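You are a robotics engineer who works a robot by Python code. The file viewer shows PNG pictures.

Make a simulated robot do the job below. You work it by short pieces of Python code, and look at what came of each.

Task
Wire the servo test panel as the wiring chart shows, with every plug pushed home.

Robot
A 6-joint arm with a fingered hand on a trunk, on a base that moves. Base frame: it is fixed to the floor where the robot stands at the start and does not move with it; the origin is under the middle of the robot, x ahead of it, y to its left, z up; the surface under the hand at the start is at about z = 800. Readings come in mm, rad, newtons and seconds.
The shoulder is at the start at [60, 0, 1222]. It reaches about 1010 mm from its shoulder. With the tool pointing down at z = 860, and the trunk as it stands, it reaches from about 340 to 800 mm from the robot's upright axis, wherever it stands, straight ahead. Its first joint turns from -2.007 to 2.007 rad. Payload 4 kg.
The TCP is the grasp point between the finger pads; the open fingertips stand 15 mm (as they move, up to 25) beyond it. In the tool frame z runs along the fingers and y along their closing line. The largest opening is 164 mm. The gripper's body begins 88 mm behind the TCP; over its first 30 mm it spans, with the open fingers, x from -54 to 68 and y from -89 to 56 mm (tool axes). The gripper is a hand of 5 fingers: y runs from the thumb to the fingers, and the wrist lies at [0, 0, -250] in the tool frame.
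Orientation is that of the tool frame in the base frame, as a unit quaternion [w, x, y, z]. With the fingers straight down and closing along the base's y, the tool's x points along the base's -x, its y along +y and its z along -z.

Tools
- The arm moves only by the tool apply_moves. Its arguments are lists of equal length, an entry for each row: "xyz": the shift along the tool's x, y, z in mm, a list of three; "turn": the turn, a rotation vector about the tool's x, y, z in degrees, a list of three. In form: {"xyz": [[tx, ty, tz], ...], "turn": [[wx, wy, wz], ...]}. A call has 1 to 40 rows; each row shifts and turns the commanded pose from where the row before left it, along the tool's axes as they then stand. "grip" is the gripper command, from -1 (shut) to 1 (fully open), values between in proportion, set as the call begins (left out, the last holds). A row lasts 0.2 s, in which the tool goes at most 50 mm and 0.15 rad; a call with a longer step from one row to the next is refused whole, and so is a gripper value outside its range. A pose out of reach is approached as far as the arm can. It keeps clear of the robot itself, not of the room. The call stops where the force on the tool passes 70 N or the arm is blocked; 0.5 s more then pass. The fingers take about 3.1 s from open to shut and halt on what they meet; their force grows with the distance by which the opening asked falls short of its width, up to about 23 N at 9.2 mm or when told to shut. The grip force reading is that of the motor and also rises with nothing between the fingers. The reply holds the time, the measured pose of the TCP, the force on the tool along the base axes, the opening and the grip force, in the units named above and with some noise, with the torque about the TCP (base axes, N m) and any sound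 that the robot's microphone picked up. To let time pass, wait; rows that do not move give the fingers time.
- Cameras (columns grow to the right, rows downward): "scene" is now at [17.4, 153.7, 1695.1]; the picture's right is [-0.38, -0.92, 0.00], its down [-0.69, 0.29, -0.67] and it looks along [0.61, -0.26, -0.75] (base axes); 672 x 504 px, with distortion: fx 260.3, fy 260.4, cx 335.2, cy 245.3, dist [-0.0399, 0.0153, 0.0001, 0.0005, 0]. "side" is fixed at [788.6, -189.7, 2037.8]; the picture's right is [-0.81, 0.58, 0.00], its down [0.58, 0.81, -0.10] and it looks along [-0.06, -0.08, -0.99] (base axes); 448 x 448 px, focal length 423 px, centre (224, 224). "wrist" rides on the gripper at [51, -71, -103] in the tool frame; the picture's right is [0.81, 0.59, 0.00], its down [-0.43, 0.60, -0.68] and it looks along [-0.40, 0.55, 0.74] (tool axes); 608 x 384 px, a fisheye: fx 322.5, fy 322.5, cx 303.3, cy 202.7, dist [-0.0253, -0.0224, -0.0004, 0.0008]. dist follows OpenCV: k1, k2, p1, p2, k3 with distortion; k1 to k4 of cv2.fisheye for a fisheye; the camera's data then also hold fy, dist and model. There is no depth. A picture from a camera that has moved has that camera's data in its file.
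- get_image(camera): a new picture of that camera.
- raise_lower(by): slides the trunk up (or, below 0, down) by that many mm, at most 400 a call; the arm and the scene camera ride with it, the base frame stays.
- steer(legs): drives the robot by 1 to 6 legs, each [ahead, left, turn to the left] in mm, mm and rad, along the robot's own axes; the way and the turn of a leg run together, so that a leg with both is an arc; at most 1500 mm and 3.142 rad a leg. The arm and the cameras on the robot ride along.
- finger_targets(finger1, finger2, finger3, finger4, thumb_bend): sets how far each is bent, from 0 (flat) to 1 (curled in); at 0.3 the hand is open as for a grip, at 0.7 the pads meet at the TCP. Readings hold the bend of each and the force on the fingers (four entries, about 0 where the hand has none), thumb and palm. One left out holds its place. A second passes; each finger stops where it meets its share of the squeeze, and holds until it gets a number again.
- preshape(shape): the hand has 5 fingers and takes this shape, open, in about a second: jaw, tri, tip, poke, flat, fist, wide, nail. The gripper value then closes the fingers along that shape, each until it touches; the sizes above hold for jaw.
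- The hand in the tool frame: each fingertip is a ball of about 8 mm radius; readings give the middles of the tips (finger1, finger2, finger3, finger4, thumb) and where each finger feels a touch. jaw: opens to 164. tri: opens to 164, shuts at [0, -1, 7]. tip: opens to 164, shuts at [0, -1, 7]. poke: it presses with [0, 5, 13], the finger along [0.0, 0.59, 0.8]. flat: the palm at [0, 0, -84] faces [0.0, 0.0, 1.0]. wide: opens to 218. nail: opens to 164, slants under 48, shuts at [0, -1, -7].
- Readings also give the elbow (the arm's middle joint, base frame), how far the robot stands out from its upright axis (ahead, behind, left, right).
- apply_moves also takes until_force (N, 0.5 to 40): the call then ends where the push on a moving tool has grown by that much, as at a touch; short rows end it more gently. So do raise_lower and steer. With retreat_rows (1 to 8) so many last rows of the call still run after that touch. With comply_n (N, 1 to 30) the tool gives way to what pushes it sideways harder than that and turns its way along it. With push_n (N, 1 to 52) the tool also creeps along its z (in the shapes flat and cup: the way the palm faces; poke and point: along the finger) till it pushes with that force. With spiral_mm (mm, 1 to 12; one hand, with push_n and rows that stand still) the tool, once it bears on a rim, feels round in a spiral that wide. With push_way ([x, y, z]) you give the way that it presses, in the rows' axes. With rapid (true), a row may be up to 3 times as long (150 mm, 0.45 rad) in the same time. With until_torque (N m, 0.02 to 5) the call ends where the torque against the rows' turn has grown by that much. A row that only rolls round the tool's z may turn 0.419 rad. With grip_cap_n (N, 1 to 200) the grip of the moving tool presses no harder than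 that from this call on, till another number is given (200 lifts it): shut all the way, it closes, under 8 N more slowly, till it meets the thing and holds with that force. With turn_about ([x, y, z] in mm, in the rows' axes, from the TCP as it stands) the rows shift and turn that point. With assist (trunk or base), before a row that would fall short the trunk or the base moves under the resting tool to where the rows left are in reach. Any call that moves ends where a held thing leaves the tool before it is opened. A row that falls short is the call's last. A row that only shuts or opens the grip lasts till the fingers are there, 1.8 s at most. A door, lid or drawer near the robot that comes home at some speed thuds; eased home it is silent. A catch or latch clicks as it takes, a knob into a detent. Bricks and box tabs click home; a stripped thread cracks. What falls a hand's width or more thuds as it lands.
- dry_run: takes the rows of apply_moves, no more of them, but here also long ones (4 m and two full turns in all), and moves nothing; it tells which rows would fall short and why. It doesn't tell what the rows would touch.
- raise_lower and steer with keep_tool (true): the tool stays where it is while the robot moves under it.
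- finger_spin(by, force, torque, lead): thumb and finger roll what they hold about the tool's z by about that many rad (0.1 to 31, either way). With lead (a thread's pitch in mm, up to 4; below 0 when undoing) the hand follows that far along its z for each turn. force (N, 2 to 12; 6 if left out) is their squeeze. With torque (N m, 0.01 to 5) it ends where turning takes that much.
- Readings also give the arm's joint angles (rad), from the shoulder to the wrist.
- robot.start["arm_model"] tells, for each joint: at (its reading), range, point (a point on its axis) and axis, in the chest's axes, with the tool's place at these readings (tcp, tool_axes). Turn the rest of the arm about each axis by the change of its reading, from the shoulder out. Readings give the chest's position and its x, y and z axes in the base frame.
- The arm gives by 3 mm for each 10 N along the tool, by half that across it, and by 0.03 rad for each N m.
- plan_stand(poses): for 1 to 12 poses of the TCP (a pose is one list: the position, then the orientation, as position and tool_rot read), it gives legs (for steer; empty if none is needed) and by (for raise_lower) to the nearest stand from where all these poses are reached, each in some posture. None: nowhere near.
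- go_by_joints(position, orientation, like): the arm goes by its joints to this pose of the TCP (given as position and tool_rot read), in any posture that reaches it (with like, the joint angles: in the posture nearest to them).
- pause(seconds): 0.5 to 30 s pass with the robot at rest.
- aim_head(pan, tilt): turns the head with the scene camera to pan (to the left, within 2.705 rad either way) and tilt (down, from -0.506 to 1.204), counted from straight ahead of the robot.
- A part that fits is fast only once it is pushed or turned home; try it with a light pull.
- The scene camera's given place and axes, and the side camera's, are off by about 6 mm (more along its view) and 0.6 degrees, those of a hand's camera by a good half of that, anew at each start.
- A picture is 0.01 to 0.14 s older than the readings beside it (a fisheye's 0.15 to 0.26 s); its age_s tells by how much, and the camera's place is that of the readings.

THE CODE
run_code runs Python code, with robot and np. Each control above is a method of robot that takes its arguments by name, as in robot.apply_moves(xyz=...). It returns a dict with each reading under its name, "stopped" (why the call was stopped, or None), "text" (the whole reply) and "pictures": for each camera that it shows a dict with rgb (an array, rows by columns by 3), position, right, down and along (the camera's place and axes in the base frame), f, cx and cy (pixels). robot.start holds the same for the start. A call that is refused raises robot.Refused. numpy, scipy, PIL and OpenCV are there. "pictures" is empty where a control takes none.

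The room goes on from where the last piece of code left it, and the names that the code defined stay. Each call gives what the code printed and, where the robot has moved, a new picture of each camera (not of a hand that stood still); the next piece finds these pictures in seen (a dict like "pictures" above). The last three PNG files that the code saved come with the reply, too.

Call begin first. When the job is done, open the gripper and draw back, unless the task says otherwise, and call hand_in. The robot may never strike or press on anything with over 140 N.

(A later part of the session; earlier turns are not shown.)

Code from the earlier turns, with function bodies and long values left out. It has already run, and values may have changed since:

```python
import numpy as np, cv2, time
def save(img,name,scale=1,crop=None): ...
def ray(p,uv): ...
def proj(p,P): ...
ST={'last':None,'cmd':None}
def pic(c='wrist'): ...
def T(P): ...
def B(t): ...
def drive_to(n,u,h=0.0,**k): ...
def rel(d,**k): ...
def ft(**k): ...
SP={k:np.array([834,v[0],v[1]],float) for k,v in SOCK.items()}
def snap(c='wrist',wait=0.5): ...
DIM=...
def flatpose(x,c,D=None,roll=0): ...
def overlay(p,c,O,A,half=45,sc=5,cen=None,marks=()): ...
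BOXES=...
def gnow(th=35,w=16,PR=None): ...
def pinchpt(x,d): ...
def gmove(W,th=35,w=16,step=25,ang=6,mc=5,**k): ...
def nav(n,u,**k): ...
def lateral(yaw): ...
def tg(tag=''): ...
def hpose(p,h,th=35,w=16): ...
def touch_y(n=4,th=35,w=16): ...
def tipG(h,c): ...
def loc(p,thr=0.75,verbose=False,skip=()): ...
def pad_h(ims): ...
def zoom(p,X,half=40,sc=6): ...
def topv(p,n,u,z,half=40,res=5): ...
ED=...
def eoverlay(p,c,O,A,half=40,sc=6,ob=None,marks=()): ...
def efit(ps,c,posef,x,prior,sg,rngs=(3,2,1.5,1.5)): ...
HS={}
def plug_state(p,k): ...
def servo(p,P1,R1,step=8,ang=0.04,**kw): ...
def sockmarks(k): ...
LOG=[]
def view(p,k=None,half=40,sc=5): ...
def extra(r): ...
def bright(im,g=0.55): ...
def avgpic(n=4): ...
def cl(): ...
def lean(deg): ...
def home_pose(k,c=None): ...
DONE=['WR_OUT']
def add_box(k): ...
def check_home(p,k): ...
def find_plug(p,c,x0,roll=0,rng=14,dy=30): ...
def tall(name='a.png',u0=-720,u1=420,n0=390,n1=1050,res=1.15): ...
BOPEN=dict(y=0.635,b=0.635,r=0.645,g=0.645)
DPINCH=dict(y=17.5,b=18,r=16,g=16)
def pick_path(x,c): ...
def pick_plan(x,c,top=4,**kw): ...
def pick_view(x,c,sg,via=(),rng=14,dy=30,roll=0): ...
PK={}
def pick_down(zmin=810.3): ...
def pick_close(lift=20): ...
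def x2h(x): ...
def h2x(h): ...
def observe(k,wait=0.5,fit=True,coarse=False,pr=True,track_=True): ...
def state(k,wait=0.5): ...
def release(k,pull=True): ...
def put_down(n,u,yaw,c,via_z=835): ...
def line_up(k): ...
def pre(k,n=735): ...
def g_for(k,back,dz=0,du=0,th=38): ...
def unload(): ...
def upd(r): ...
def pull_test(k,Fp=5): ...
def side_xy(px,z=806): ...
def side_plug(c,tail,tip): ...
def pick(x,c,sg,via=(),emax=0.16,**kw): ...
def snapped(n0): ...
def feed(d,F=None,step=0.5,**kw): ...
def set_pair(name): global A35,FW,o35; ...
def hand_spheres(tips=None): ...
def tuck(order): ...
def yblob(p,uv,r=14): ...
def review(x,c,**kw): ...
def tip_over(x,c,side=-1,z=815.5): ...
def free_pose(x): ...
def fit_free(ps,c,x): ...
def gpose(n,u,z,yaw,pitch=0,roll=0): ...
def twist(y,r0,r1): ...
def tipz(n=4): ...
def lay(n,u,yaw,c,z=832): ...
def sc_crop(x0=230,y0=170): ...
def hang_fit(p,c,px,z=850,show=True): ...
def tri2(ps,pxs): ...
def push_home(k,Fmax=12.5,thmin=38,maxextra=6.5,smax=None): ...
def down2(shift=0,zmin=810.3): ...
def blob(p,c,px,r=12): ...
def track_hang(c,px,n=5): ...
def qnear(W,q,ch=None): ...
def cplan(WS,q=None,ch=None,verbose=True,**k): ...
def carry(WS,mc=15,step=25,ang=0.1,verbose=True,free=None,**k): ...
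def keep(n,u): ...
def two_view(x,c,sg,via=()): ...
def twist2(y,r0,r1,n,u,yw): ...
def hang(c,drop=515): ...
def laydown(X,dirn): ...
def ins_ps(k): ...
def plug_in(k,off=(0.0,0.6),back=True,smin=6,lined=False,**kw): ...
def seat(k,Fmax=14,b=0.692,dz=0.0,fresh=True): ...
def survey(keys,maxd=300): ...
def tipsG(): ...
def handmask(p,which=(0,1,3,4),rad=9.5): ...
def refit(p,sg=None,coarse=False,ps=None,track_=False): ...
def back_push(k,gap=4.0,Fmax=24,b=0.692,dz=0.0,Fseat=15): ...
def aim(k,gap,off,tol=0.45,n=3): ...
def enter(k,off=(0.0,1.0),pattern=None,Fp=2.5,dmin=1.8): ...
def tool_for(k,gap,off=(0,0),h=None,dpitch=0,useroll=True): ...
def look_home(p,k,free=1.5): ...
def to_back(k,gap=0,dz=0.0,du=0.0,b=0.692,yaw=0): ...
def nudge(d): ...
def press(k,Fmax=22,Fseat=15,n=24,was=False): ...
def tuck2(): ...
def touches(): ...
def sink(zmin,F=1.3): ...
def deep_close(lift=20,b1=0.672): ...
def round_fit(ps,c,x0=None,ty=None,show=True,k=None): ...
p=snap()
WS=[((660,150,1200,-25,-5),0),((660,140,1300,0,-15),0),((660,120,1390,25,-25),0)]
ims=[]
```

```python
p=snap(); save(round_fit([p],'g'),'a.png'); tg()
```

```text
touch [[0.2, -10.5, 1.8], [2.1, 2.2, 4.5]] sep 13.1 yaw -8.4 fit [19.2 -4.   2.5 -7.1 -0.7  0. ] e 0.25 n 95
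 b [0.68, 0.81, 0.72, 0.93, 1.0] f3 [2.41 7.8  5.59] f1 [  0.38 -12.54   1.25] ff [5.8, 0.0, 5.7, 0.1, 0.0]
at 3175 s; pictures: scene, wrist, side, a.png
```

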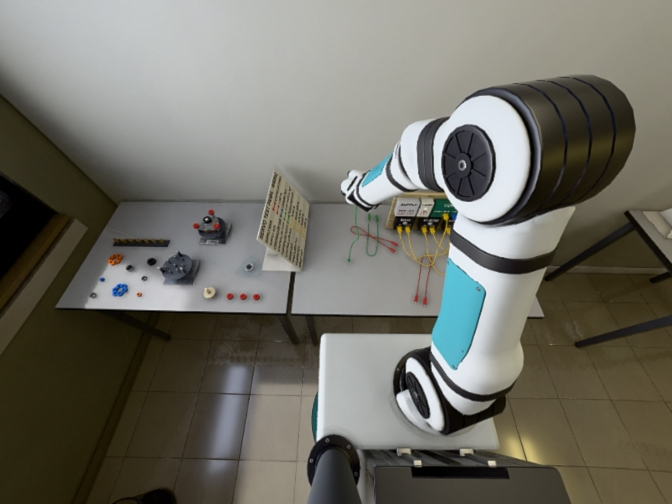

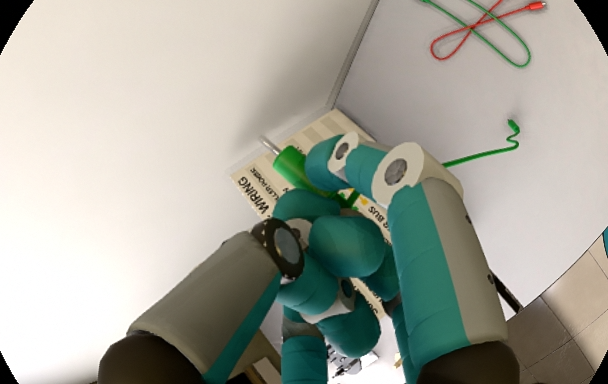

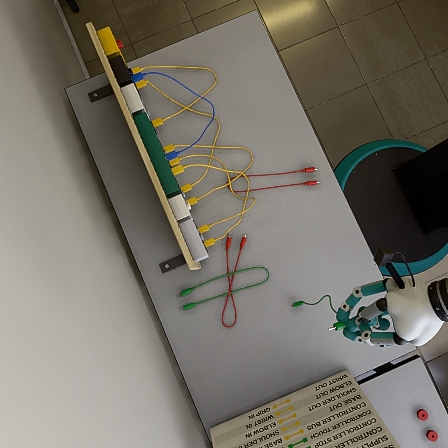

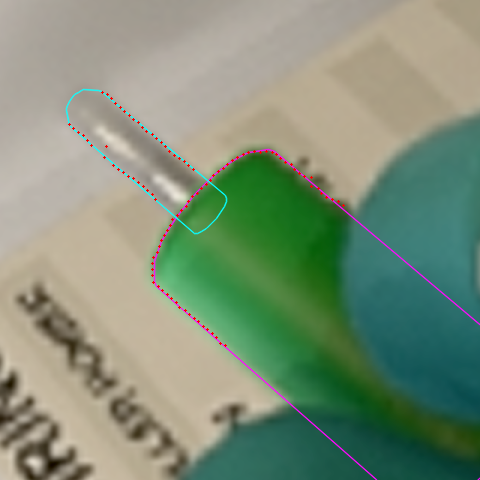

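```python
carry([((620,120,1150,-15,-5),0),((560,60,980,-25,0),0),((530,0,850,-30,0),0),((530,0,830,-30,0),0)],step=20,ang=0.08); tg(); print(touch_y(3))
for b3,b1 in ((0.73,0.73),(0.72,0.73),(0.71,0.72),(0.705,0.71)):
    ft(finger1=b1,finger3=b3); upd(robot.pause(seconds=1)); tg('%.3f %.3f'%(b1,b3)); ty=touch_y(3); print(ty if ty is None else ty.round(1).tolist())
    if ty is None: break
```

```text
carry 28 rows margin 0.26 {'table': 23.3} yaw -2..-30 (span 28) pitch -14..0 roll 1 q [-0.12  1.46  1.83 -2.6   0.74  0.77]
 b [0.68, 0.81, 0.72, 0.93, 1.0] f3 [2.06 7.82 5.47] f1 [  0.38 -12.54   1.25] ff [5.8, 0.1, 5.7, 0.1, 0.0]
[[ -0.25 -10.9    1.86]
 [  1.95   2.21   4.54]]
0.730 0.730 b [0.64, 0.81, 0.72, 0.93, 1.0] f3 [-1.53  1.98  2.34] f1 [  3.27 -17.02  -0.15] ff [4.7, 0.0, 5.0, 0.0, 0.0]
[[3.2, -14.7, -0.8], [-1.0, -2.3, 1.2]]
0.730 0.720 b [0.72, 0.81, 0.71, 0.93, 1.0] f3 [4.4  8.56 4.79] f1 [-1.25 -2.45  2.79] ff [0.1, 0.0, 0.0, 0.0, 0.0]
None
at 3191 s; pictures: scene, wrist, side
```

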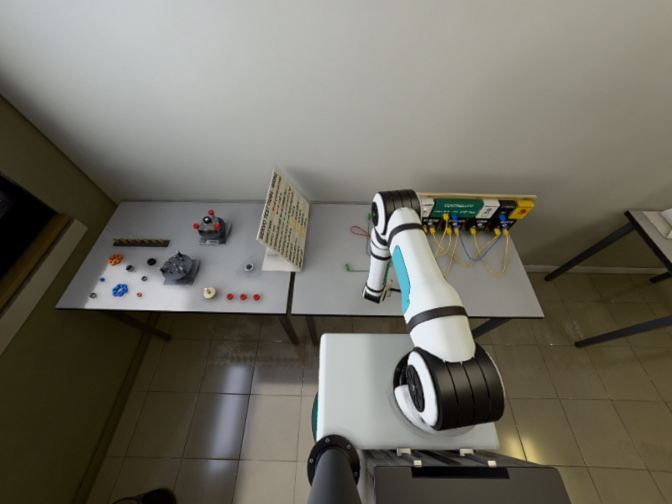

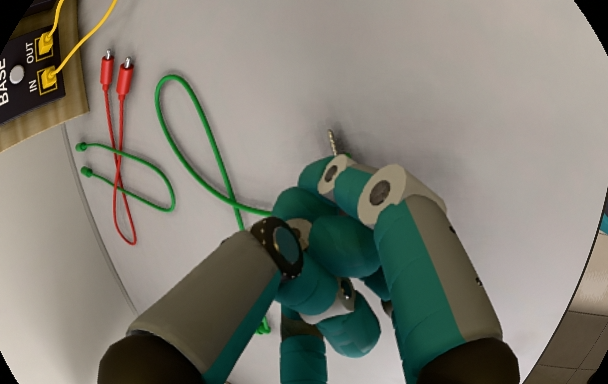

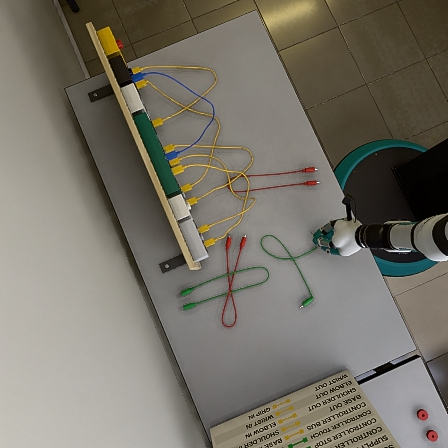

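```python
rel([0,0,25],step=6); ft(finger1=0.645,finger3=0.645); gmove([(530,30,900,-50)]); p=snap(); tipsG()
save(pad_h([topv(p,550,0,806,half=70,res=4),topv(pic('side'),600,40,806,half=140,res=2)]),'a.png')
```

```text
[0.64, 0.81, 0.64, 0.93, 1.0] [[-1.9, -19.9, -1.1], [-1.9, -1.0, 21.7], [-0.4, 19.6, -0.2], [-30.9, -11.5, 27.1], [-48.6, 17.7, 35.1]] [0.0, 0.1, 0.1, 0.1, 0.0, 0.1]
at 3196 s; pictures: scene, wrist, side, a.png
```

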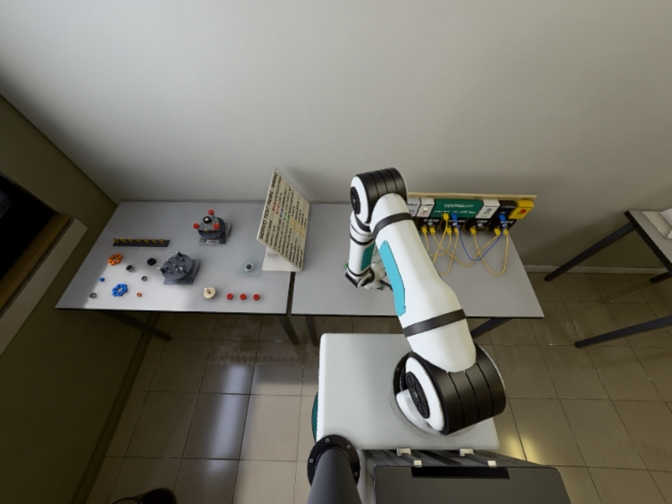

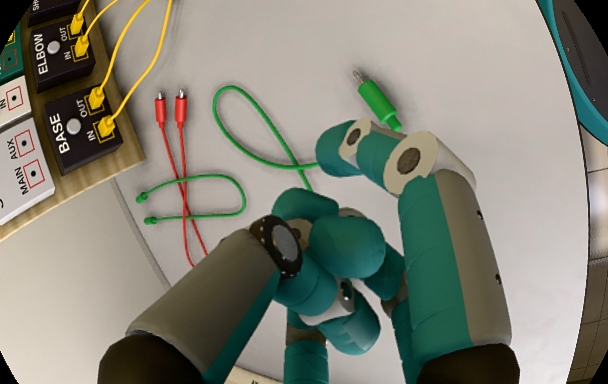

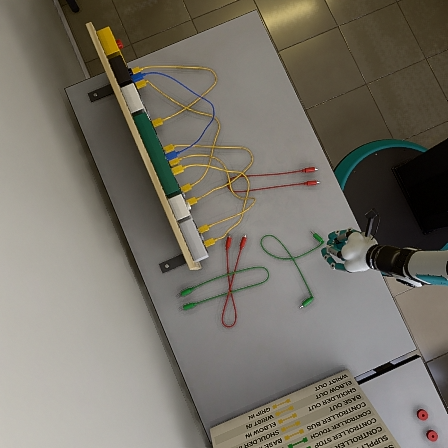

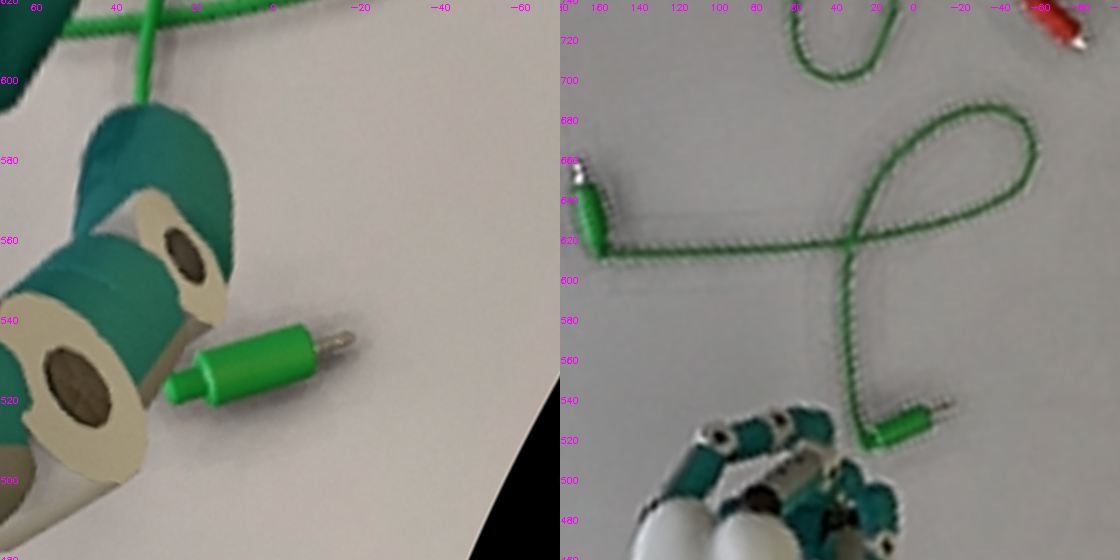

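```python
DPINCH.update(g=21,r=21)
def rpick(x,c,sg=0,via=(),lift=20,look=True):
    if look:
        W=pick_path(x,c)
        if abs(ST['last']['bend'][0]-BOPEN[c])>0.012: ft(finger1=BOPEN[c],finger3=BOPEN[c])
        carry(list(via)+[(W[0],sg)],step=30,ang=0.12); g=pinchpt(x,20); v=g+42*lateral(x[2]); gmove([(*v,843,x[2])]); p=snap(); x,e=find_plug(p,c,x,rng=10,dy=25); print('plug',x,'%.2f'%e)
        PK.update(x=x,c=c,roll=0,p=p); ims=[overlay(p,c,*flatpose(x,c),half=55,sc=4)]
        if e>0.2: save(ims[0],'a.png'); return
    else: ims=[]
    try:
        ims.append(pick_down()); ft(finger1=0.665,finger3=0.665); ft(finger1=0.8,finger3=0.8); upd(robot.pause(seconds=0.6)); tg('closed')
        rel([0,0,lift],step=5); tg('lifted'); ims.append(round_fit([snap()],c))
    finally: save(pad_h(ims),'a.png')
def round_fit(ps,c,x0=None,ty=None,k=None):
    ty=touch_y(8) if ty is None else ty; m=ty.mean(0); d=ty[1]-ty[0]; yw=-np.degrees(np.arctan2(d[0],d[1])); best=None
    for pt in ([-10,0,10,20] if x0 is None else [x0[4]]):
      for L0 in ([17,20.5] if x0 is None else [x0[0]]):
        pr=np.array([L0,m[1]-(m[0]-1.5)*np.tan(np.radians(yw)),m[2],yw,pt,0]); x,e,ob=efit(ps,c,lambda p,x:hpose(p,x2h(x)),pr,pr,[4,0.15,1.5,2.5,10,0.01],rngs=(4,3,2,1.5,1.2)); n=sum(o[1].sum() for o in ob[0])
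        sc=e/(n+1)
        if best is None or sc<best[0]: best=(sc,x,e,ob,n)
    _,x,e,ob,n=best; print('touch',ty.round(1).tolist(),'sep %.1f yaw %.1f'%(np.linalg.norm(d),yw),'fit',x.round(1),'e %.2f n %.0f'%(e,n))
    HS.clear(); HS.update(c=c,y=float(x[1]),h=x2h(x),yaw=float(x[3]),syaw=1.0)
    return bright(eoverlay(ps[-1],c,*hpose(ps[-1],HS['h']),half=40,sc=6,ob=ob[-1],marks=sockmarks(k) if k else ()),.8)
rpick(np.array([533,-9,-75.]),'g')
```

```text
carry 7 rows margin 0.69 {} yaw -53..-75 (span 22) pitch -2..0 roll 1 q [-0.28  1.26  1.68 -1.27  0.64  0.29]
plug [532.59  -7.65 -72.18] 0.10
down at [527.01  10.47 810.43] want [526.17  12.34] touch [(3, np.float64(800.5))] F [-0.02, -0.39, 0.92]
closed b [0.69, 0.81, 0.69, 0.93, 1.0] f3 [ 1.71 12.17  3.51] f1 [  1.12 -11.32   3.47] ff [8.0, 2.0, 7.8, 0.0, 0.0]
lifted b [0.7, 0.81, 0.7, 0.93, 1.0] f3 [1.95 9.92 4.42] f1 [  0.23 -10.31   3.22] ff [6.5, 0.8, 6.5, 0.1, 0.1]
touch [[0.6, -5.1, 3.6], [1.3, 7.5, 3.8]] sep 12.7 yaw -3.6 fit [18.5  1.2  3.4  1.2 -0.4 -0. ] e 0.24 n 104
at 3216 s; pictures: scene, wrist, side, a.png
```

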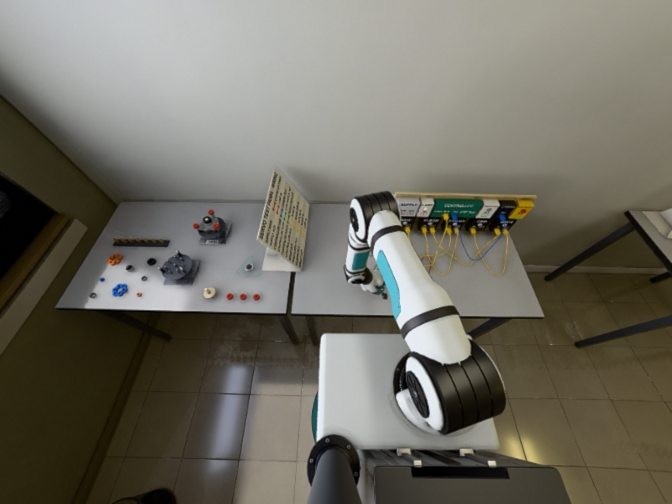

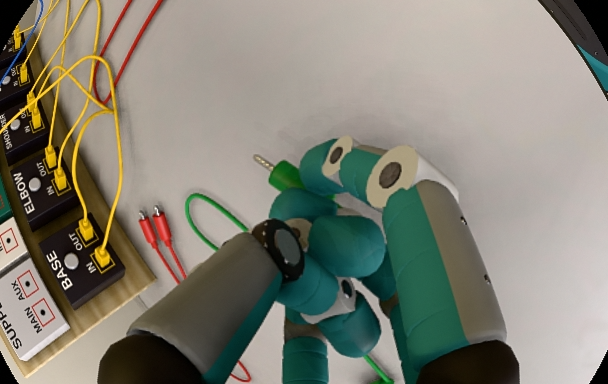

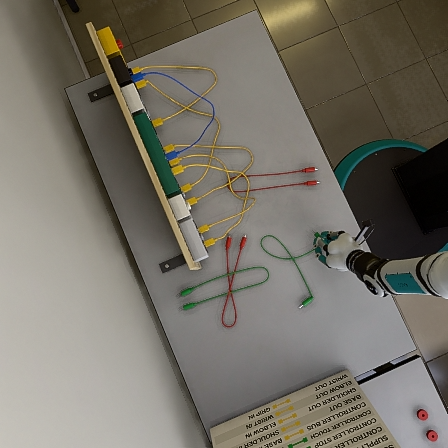

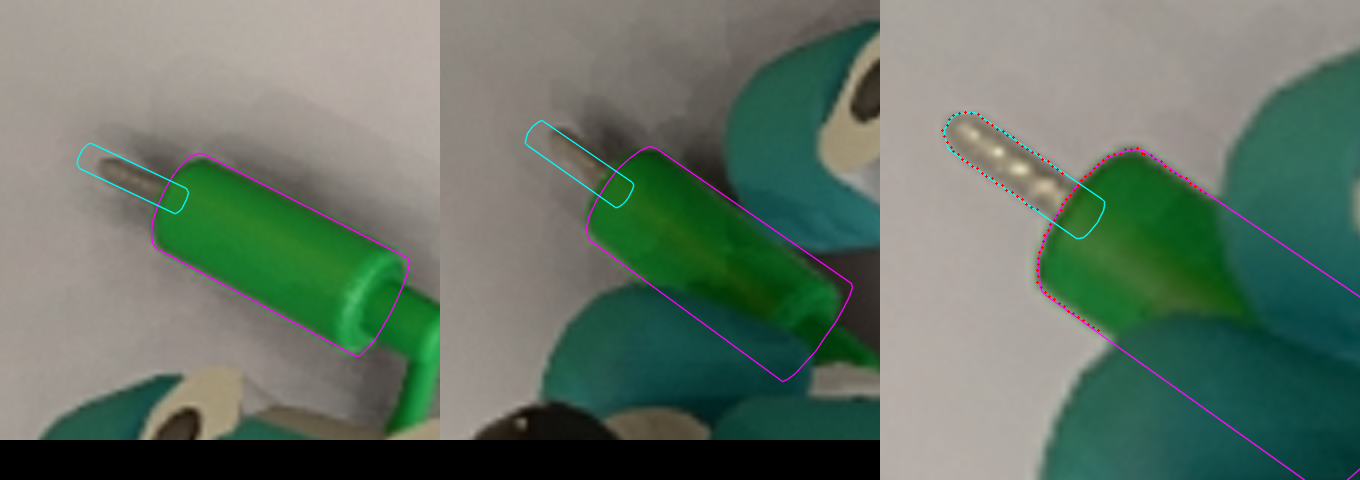

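```python
gmove([(540,20,860,-60)],step=10)
for i in range(3):
    upd(robot.pause(seconds=6)); tg(); print(touch_y(4).round(1).tolist())
```

```text
b [0.7, 0.81, 0.7, 0.93, 1.0] f3 [1.95 9.92 4.42] f1 [  0.23 -10.31   3.22] ff [6.7, 0.2, 6.8, 0.0, 0.1]
[[0.2, -5.5, 3.6], [1.4, 7.3, 3.8]]
 b [0.7, 0.81, 0.7, 0.93, 1.0] f3 [1.95 9.92 4.42] f1 [  0.23 -10.31   3.22] ff [6.8, 0.1, 6.8, 0.1, 0.0]
[[0.6, -5.5, 3.6], [1.0, 7.7, 4.0]]
 b [0.7, 0.81, 0.7, 0.93, 1.0] f3 [1.95 9.92 4.42] f1 [  0.23 -10.31   3.22] ff [6.7, 0.1, 6.7, 0.0, 0.1]
[[0.5, -5.2, 3.3], [1.0, 7.5, 3.9]]
at 3238 s; pictures: scene, wrist, side
```

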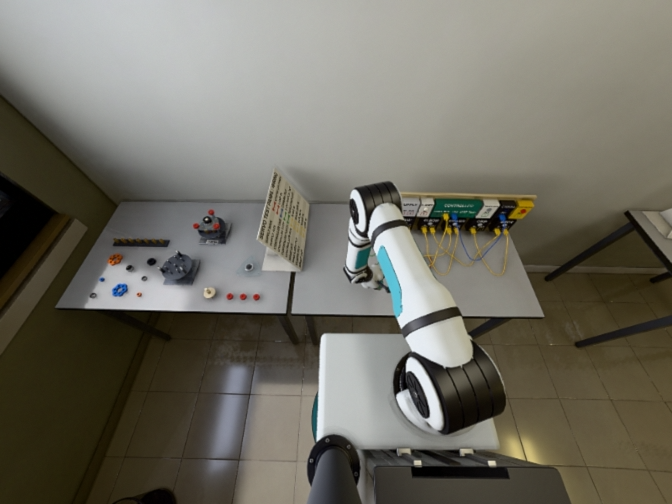

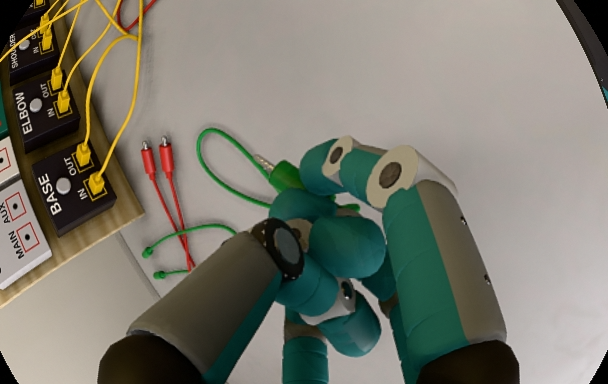

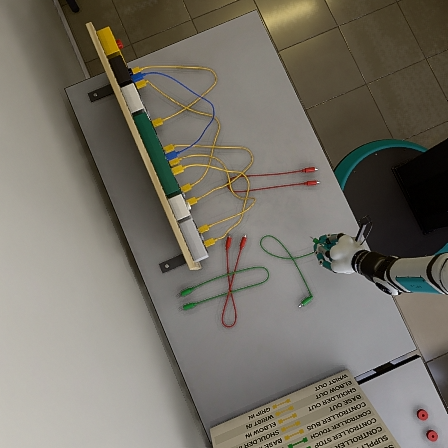

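```python
gmove([(570,50,1000,-45)],step=15); keep(-70,20); tg()
carry([((570,70,1180,-22,-6),0),((570,70,1290,0,-15),0),((570,60,1375,25,-25),0)],step=15,ang=0.06); tg()
drive_to(-85,-500); upd(robot.pause(seconds=8)); tg(); print(gnow()); X=hang('g',drop=500)
```

```text
base (array([-67.35,  20.38]), np.float64(0.0008024552730641898)) None
None [ 571.7    49.55 1001.21  -44.89   -0.16    0.12] [-0.267, 1.072, 0.0, 1.74, -1.587, 0.522, 0.037]
 b [0.7, 0.81, 0.7, 0.93, 1.0] f3 [1.95 9.92 4.42] f1 [  0.23 -10.31   3.22] ff [6.6, 0.0, 6.7, 0.0, 0.0]
carry 47 rows margin 0.22 {} yaw -43..25 (span 68) pitch -25..4 roll 10 q [ 0.14  0.16  2.29 -1.11 -0.56 -1.79]
 b [0.7, 0.81, 0.7, 0.93, 1.0] f3 [1.95 9.92 4.42] f1 [  0.23 -10.31   3.22] ff [6.7, 0.0, 6.7, 0.0, 0.1]
base (array([ -85.  , -516.67]), np.float64(0.0009003946048794509)) None
 b [0.7, 0.81, 0.7, 0.93, 1.0] f3 [1.95 9.92 4.42] f1 [  0.23 -10.31   3.22] ff [6.7, 0.0, 6.7, 0.1, 0.0]
[ 552.4  -477.99 1374.88   24.86  -24.92    0.07]
hang at [ 535.45 -473.83  874.79]
at 3266 s; pictures: scene, wrist, side, a.png
```

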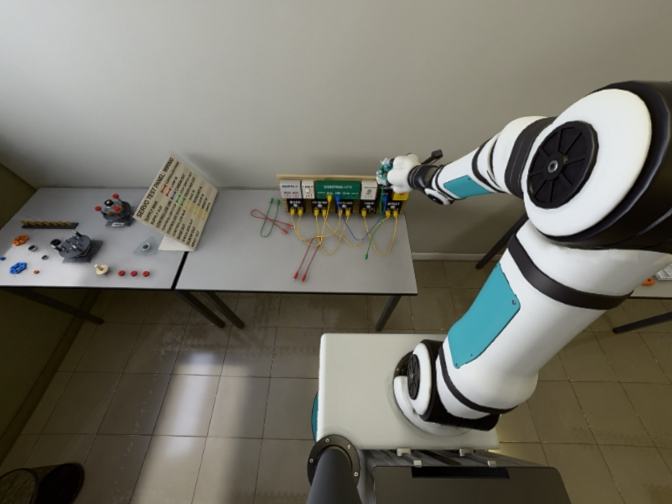

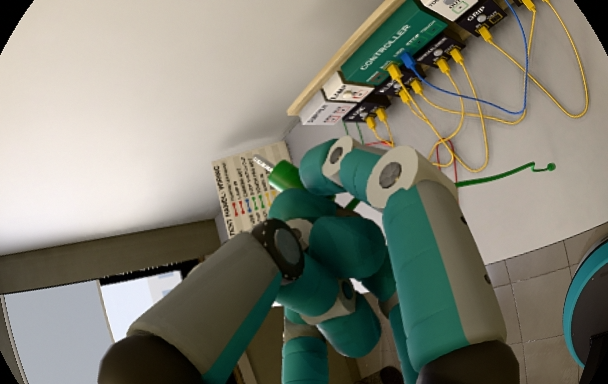

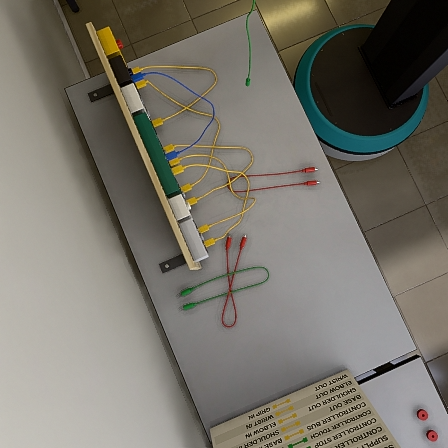

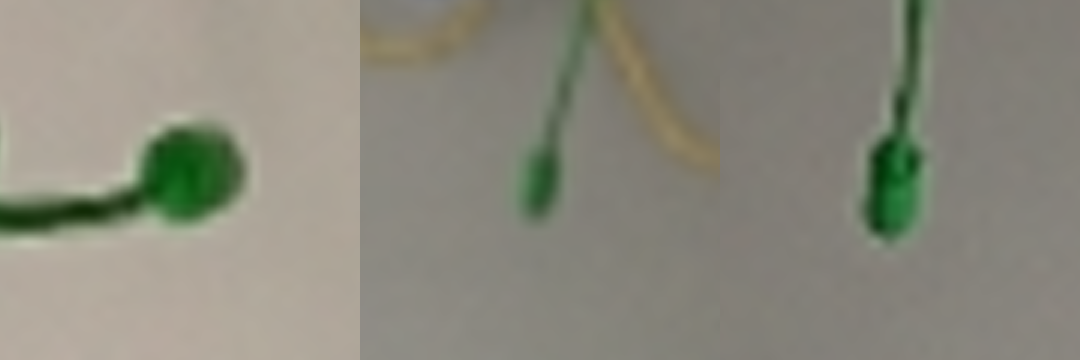

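```python
drive_to(-110,-510); upd(robot.pause(seconds=5)); X[0]-=25; laydown(X,-70)
carry([((660,-610,1130,15,-20),0)],step=12,ang=0.05); nav(150,-400,keep_tool=True); print(gnow(),ST['last']['joint angles'])
carry([((710,-645,1030,3,-6),0),((730,-650,982,0),0)],step=12); nav(350,-250,keep_tool=True); print(gnow(),ST['last']['joint angles']); tg()
p=snap(); loc(p,skip=DONE,verbose=True); save(pad_h([round_fit([p],'g'),bright(zoom(p,SP['SW']+[0,0,18],60,4),.8)]),'a.png')
```

```text
base (array([-109.04, -509.44]), np.float64(0.0009008432566154356)) None
carry 11 rows margin 0.54 {} yaw 24..15 (span 9) pitch -24..-20 roll 0 q [ 0.29  0.95  1.71 -0.88 -0.59 -2.06]
Traceback (most recent call last):
  File "code220", line 3, in <module>
    carry([((660,-610,1130,15,-20),0)],step=12,ang=0.05); nav(150,-400,keep_tool=True); print(gnow(),ST['last']['joint angles'])
                                                          ~~~^^^^^^^^^^^^^^^^^^^^^^^^^
  File "code35", line 19, in nav
    raise PathErr('no way')
PathErr: no way
at 3286 s; pictures: scene, wrist, side
```

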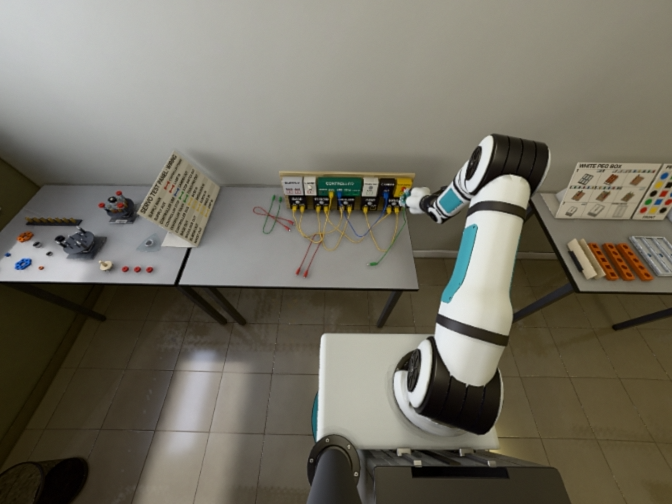

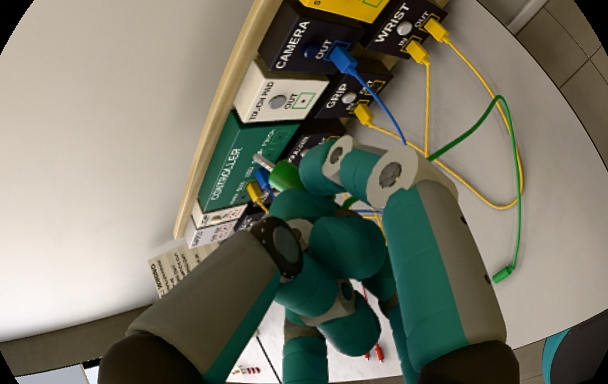

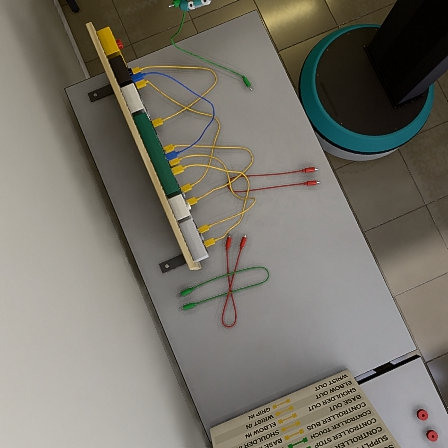

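```python
keep(130,-330)
carry([((710,-645,1030,3,-6),0),((730,-650,982,0),0)],step=12); nav(350,-240,keep_tool=True); print(gnow(),ST['last']['joint angles']); tg()
p=snap(); loc(p,skip=DONE,verbose=True); save(pad_h([round_fit([p],'g'),bright(zoom(p,SP['SW']+[0,0,18],60,4),.8)]),'a.png')
```

```text
base (array([ 131.33, -324.11]), np.float64(-0.0037083711749922588)) None
None [ 661.12 -608.36 1129.76   14.55  -20.     -0.1 ] [0.892, 0.826, 0.0, 2.046, -1.346, -0.874, -2.192]
carry 15 rows margin 0.54 {} yaw 13..0 (span 13) pitch -19..0 roll 1 q [ 0.68  1.14  1.65 -1.22 -0.4  -1.91]
base (array([ 346.42, -242.46]), np.float64(0.0007057980296255872)) None
[ 730.16 -647.73  979.55    0.3    -0.26    0.09] [1.155, 1.077, 0.0, 1.871, -1.442, -0.564, -2.175]
 b [0.71, 0.81, 0.71, 0.93, 1.0] f3 [0.64 8.74 3.5 ] f1 [-0.07 -8.35  3.98] ff [5.7, 0.1, 7.3, 0.0, 0.0]
loc [('SW', 0.88)] [0.05 0.01 0.06] [ 0.01 -0.01 -0.  ] res 0.0
touch [[1.2, -4.8, 1.3], [1.9, 5.8, -1.7]] sep 11.1 yaw -3.3 fit [18.   0.5 -0.9 -1.6 -2.3  0. ] e 0.18 n 99
at 3310 s; pictures: scene, wrist, side, a.png
```

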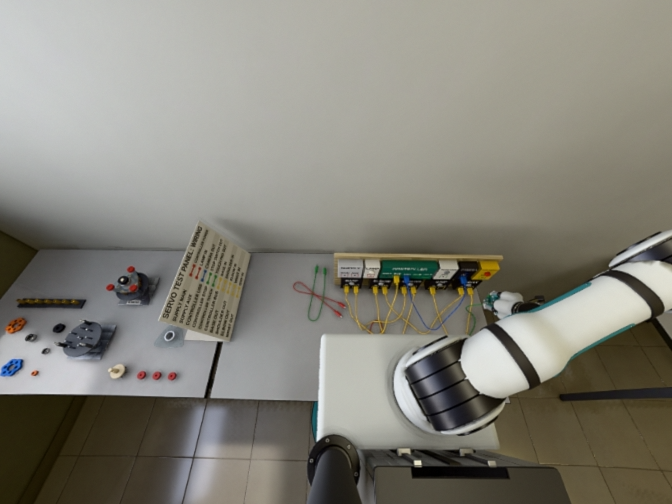

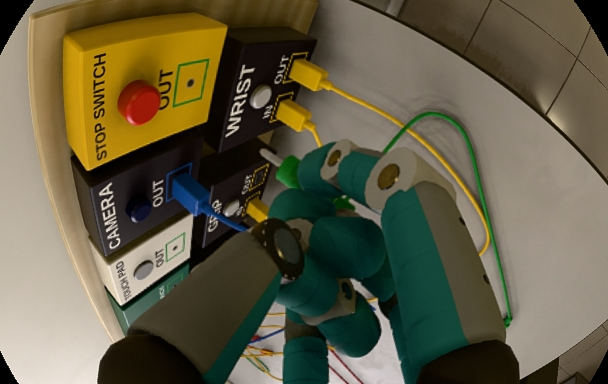

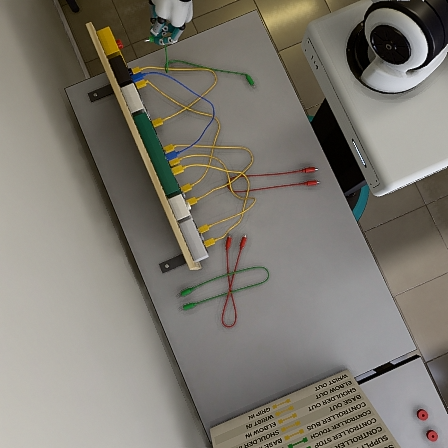

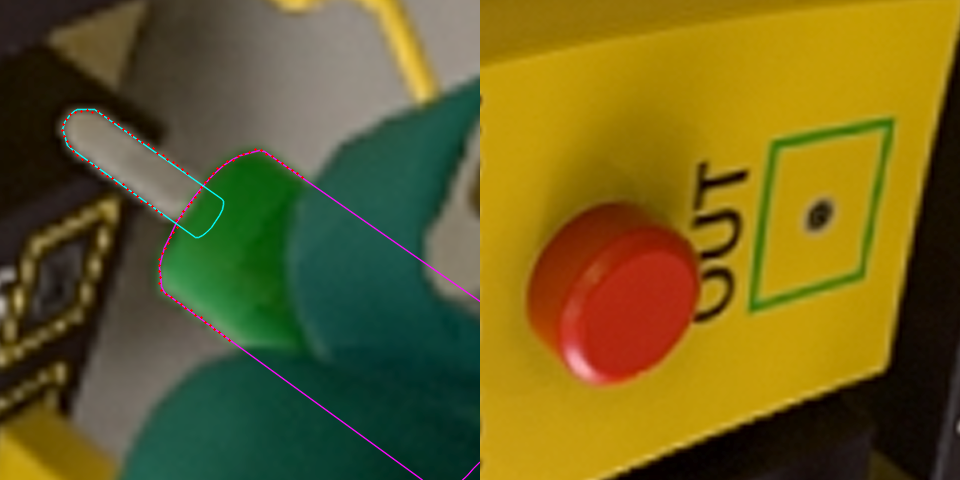

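```python
uv=proj(p,B(SP['SW']+[0,0,18]))[0]; px=lambda a,b:uv-60+np.array([a-480,b])/4
def on_u(p,q,u):
    d=T(np.array(ray(p,q)).reshape(-1)); o=T(p['position']); return o+d*(u-o[1])/d[1]
print([on_u(p,px(*a),SP['SW'][1]).round(1) for a in [(632,310),(575,325),(692,292)]],SP['SW'])
BOXES['kSWK']=(np.array([818,-663,994.]),np.array([833,-637,1021.]))
def rstate(k,pr=True):
    p=snap(); loc(p,skip=DONE); x0=h2x(HS['h']); im=round_fit([p],HS['c'],x0=x0,ty=touch_y(4),k=k); p['h']=HS['h']; p['s']=plug_state(p,k); LOG.append(p)
    if pr: print('   tip',p['s'].round(1),'nl',p['nloc'],'F',T(ST['last']['mean force']).round(1),cl())
    return p,im
p,i0=rstate('SW'); servo(p,*tool_for('SW',22)); p,i1=rstate('SW'); servo(p,*tool_for('SW',7,(0,0.5)),step=4); p,i2=rstate('SW'); save(pad_h([i1,i2]),'a.png')
```

```text
[array([ 820.5, -649.8, 1008.7]), array([ 821.4, -649.8, 1016.7]), array([ 820.2, -649.8,  999.5])] [ 831.05 -649.8   970.  ]
touch [[0.9, -5.0, 1.5], [2.5, 5.8, -1.7]] sep 11.4 yaw -8.2 fit [17.9  0.4 -0.8 -1.8 -2.7  0. ] e 0.25 n 99
   tip [-68.3   2.2  10.5  -1.3  -3.    0.1] nl 1 F [ 0.2  0.1 -0.2] {}
touch [[1.2, -4.7, 1.2], [2.0, 5.7, -1.5]] sep 10.8 yaw -4.2 fit [17.9  0.5 -0.5 -2.4 -2.2  0. ] e 0.27 n 89
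   tip [-21.5  -0.3  -1.5  -0.7   0.6   0. ] nl 1 F [-0.3  0.2 -0.1] {}
touch [[1.2, -4.8, 1.3], [2.1, 5.6, -1.6]] sep 10.9 yaw -5.0 fit [17.9  0.4 -1.  -4.1 -5.8 -0. ] e 0.26 n 94
   tip [-6.8 -1.1  2.6 -1.9 -3.6 -0. ] nl 1 F [-0.8 -0.1 -0.1] {'kSWK': 18.2}
at 3318 s; pictures: scene, wrist, side, a.png
```

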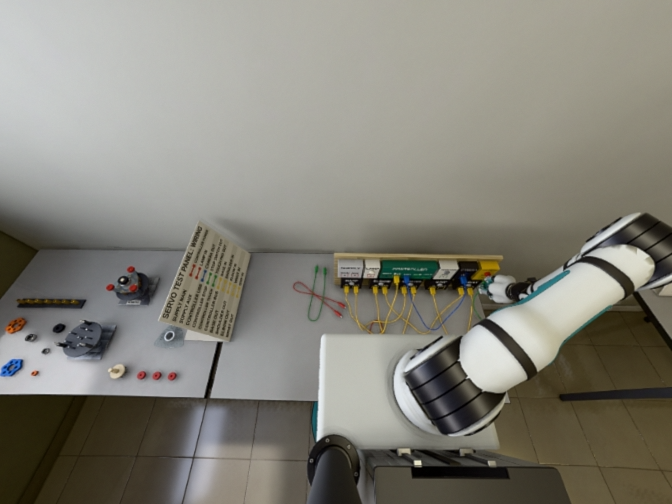

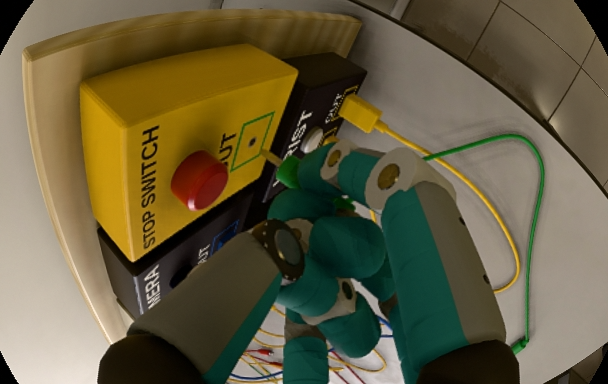

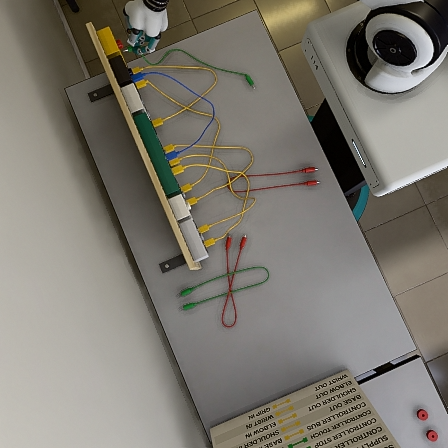

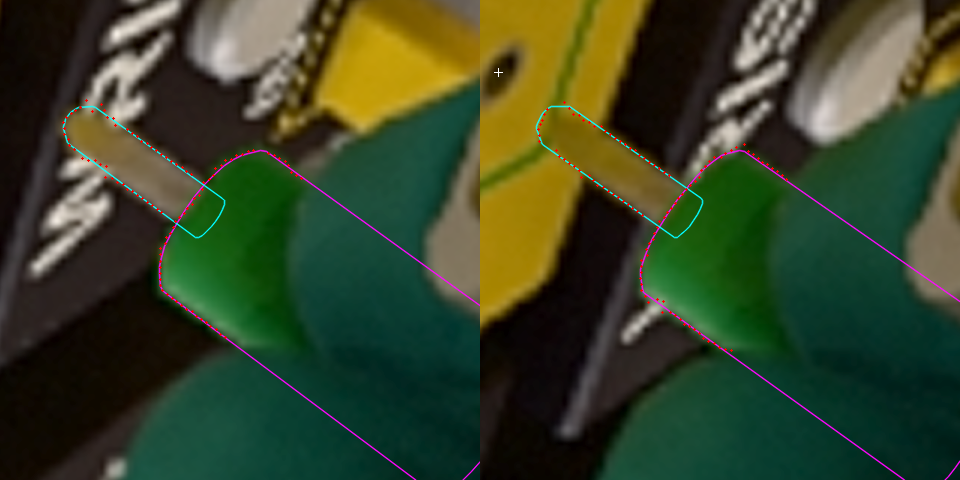

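```python
def zview(p,k,half=22,sc=10):
    X=SP[k]+[-3,0,0]; im=bright(zoom(p,X,half,sc),.75); uv=proj(p,B(X))[0]
    O,A=hpose(p,HS['h']); D=ED[HS['c']]
    for Y,col in((B(SP[k]),(255,255,255)),(O+A[:,0]*(D['tl']-D['tw']/2),(0,255,255))):
        a=(proj(p,Y)[0]-uv+half)*sc; cv2.drawMarker(im,(int(a[0]),int(a[1])),col,cv2.MARKER_CROSS,8,1)
    return im
def tip_on_face(p,k):
    O,A=hpose(p,HS['h']); D=ED[HS['c']]; r=D['tw']/2; Y=T(O+A[:,0]*(D['tl']-r)); o=T(p['position']); d=Y-o
    return (o+d*(SP[k][0]-r-o[0])/d[0]-SP[k])[1:]
HS['h']=x2h(np.array([17.9,0.45,-0.8,-2.3,-3.0,0])); p=observe('SW',fit=False); servo(p,*tool_for('SW',4,(0,0.3)),step=3)
s0=aim('SW',3.0,(0,0.3)); p=LOG[-1]; ims=[zview(p,'SW')]
r=feed(7,1.3,step=0.35); print(r['stopped']); p,s,F=state('SW'); print(s0,s,F,tip_on_face(p,'SW')); ims.append(zview(p,'SW')); ims.append(bright(view(p,'SW',half=37,sc=6),.7)); save(pad_h(ims),'a.png')
```

```text
tip [-7.09  0.17  1.22] ang [-0.1 -0.8  0. ] x [17.9  0.4 -0.8 -2.3 -3.   0. ] e 0.00 nl 0 F [ 0.3 -0.1 -0.4] ff 5.8 7.2
stopped in row 17: the force on the tool changed by as much as was asked; the commanded pose now lies on the row's line, as far along as the tool got
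[-1.66  0.2   0.6 ] [ 1.13  0.56 -1.45] [-0.45 -0.15  0.15] [-1.16  0.91]
at 3329 s; pictures: scene, wrist, side, a.png
```

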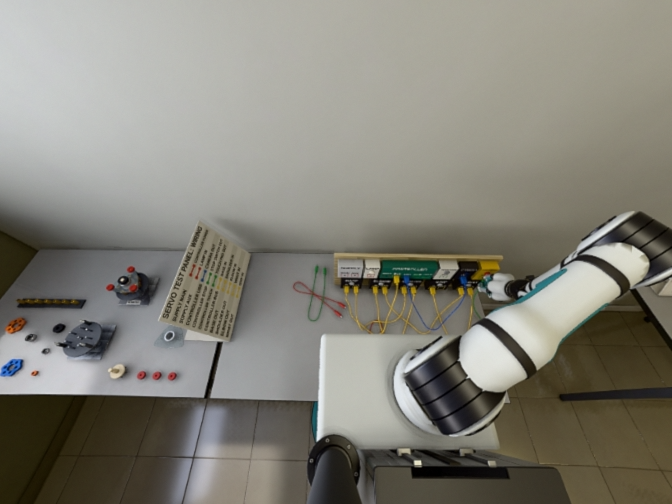

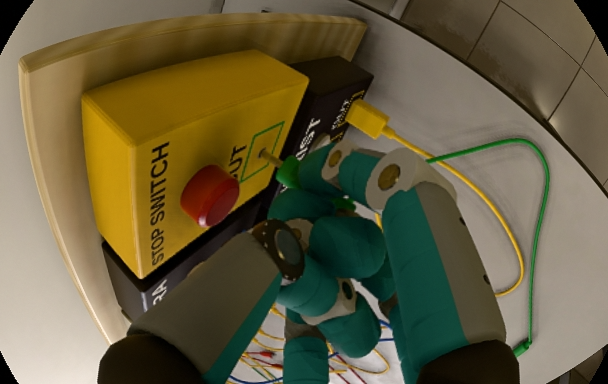

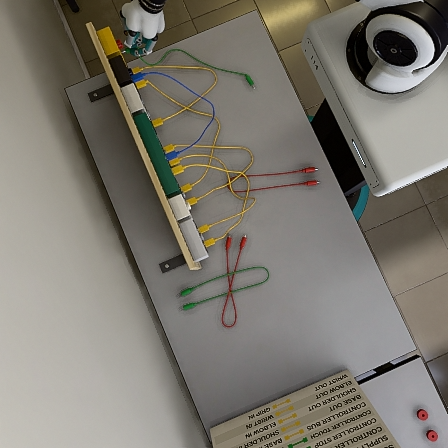

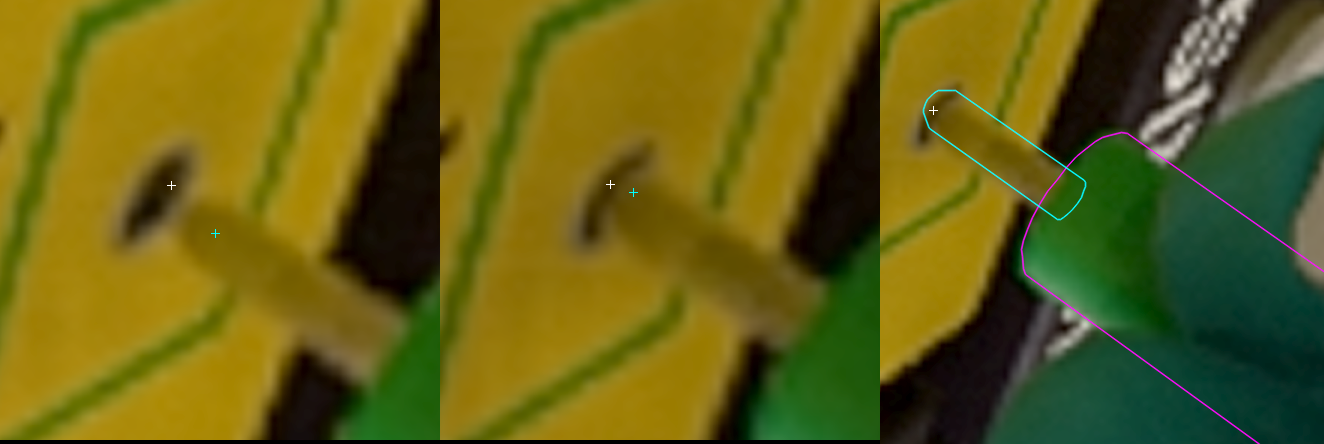

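```python
ims=[]
for i in range(3):
    r=feed(2.0,3.0,step=0.35); p,s,F=state('SW'); print(s.round(1),F.round(1),r['stopped'] is not None,ST['last']['finger forces'][:3],cl()); ims.append(zview(p,'SW'))
    if -F[0]>2.5: break
save(pad_h(ims),'a.png')
```

```text
[ 2.5 -0.3 -0.1] [-1.2 -0.3 -0. ] False [6.2, 0.0, 7.2] {'mods': 22.6, 'kSWK': 8.6}
[ 4.9  0.5 -0.8] [-2.7 -0.6  0.8] False [6.9, 0.1, 7.4] {'mods': 19.8, 'kSWK': 5.8}
at 3333 s; pictures: scene, wrist, side, a.png
```

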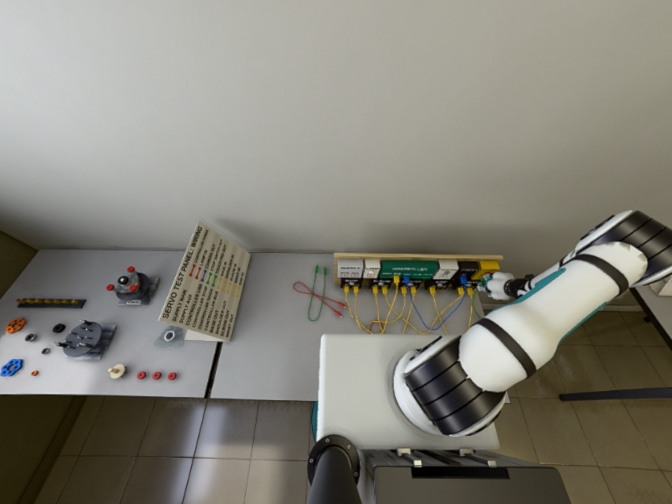

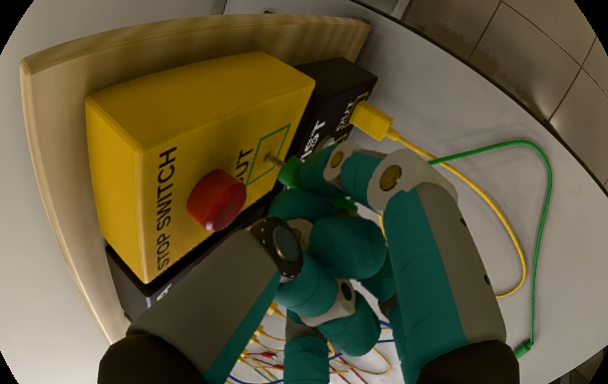

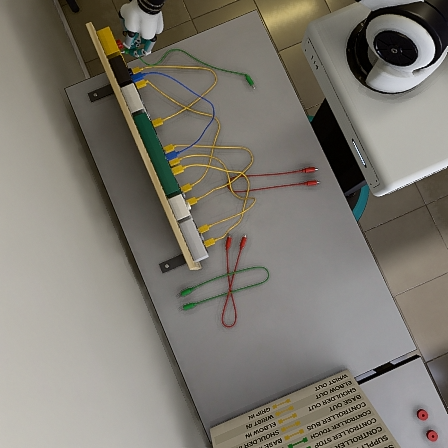

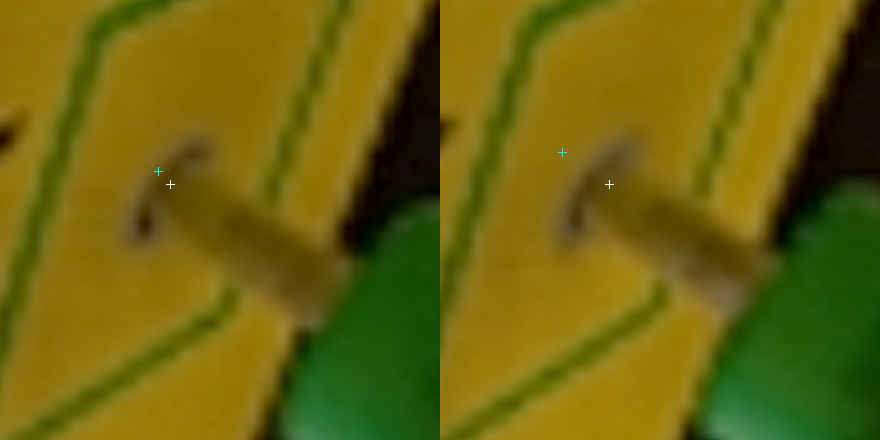

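```python
BOXES['kSWK']=(np.array([820,-660.5,998.]),np.array([833,-639.5,1019.])); lean(5); ims=[]
for i in range(5):
    p,s,F=state('SW'); c=cl(); print(s.round(1),F.round(1),ST['last']['finger forces'][:3],c); ims.append(zview(p,'SW',sc=8))
    if -F[0]>7 or c.get('kSWK',9)<5 or s[0]>10.5: break
    dy=float(np.clip(F[1]*0.35,-.5,.5)) if abs(F[1])>0.7 else 0; dz=float(np.clip(F[2]*0.3,-.5,.5)) if abs(F[2])>1.0 else 0
    if dy or dz: nudge([0,dy,dz])
    feed(1.6,6,step=0.4)
save(pad_h(ims),'a.png')
```

```text
[3.8 0.1 1.8] [-1.  -0.5 -0.1] [6.1, 0.1, 7.2] {'mods': 21.0, 'kSWK': 11.6}
[5.1 1.4 3.4] [-2.6 -0.5 -0.2] [6.8, 0.1, 7.3] {'mods': 20.8, 'kSWK': 10.1}
[6.  1.2 2.5] [-4.6 -0.4  0.5] [7.4, 0.0, 7.4] {'mods': 19.9, 'kSWK': 9.2}
[7.8 1.6 2.8] [-6.3 -0.1  0.4] [7.6, 0.1, 7.7] {'mods': 18.4, 'kSWK': 7.9}
[7.7 2.1 4.2] [-6.3 -0.3  0.5] [7.8, 0.0, 7.6] {'mods': 19.2, 'kSWK': 7.4}
at 3343 s; pictures: scene, wrist, side, a.png
```

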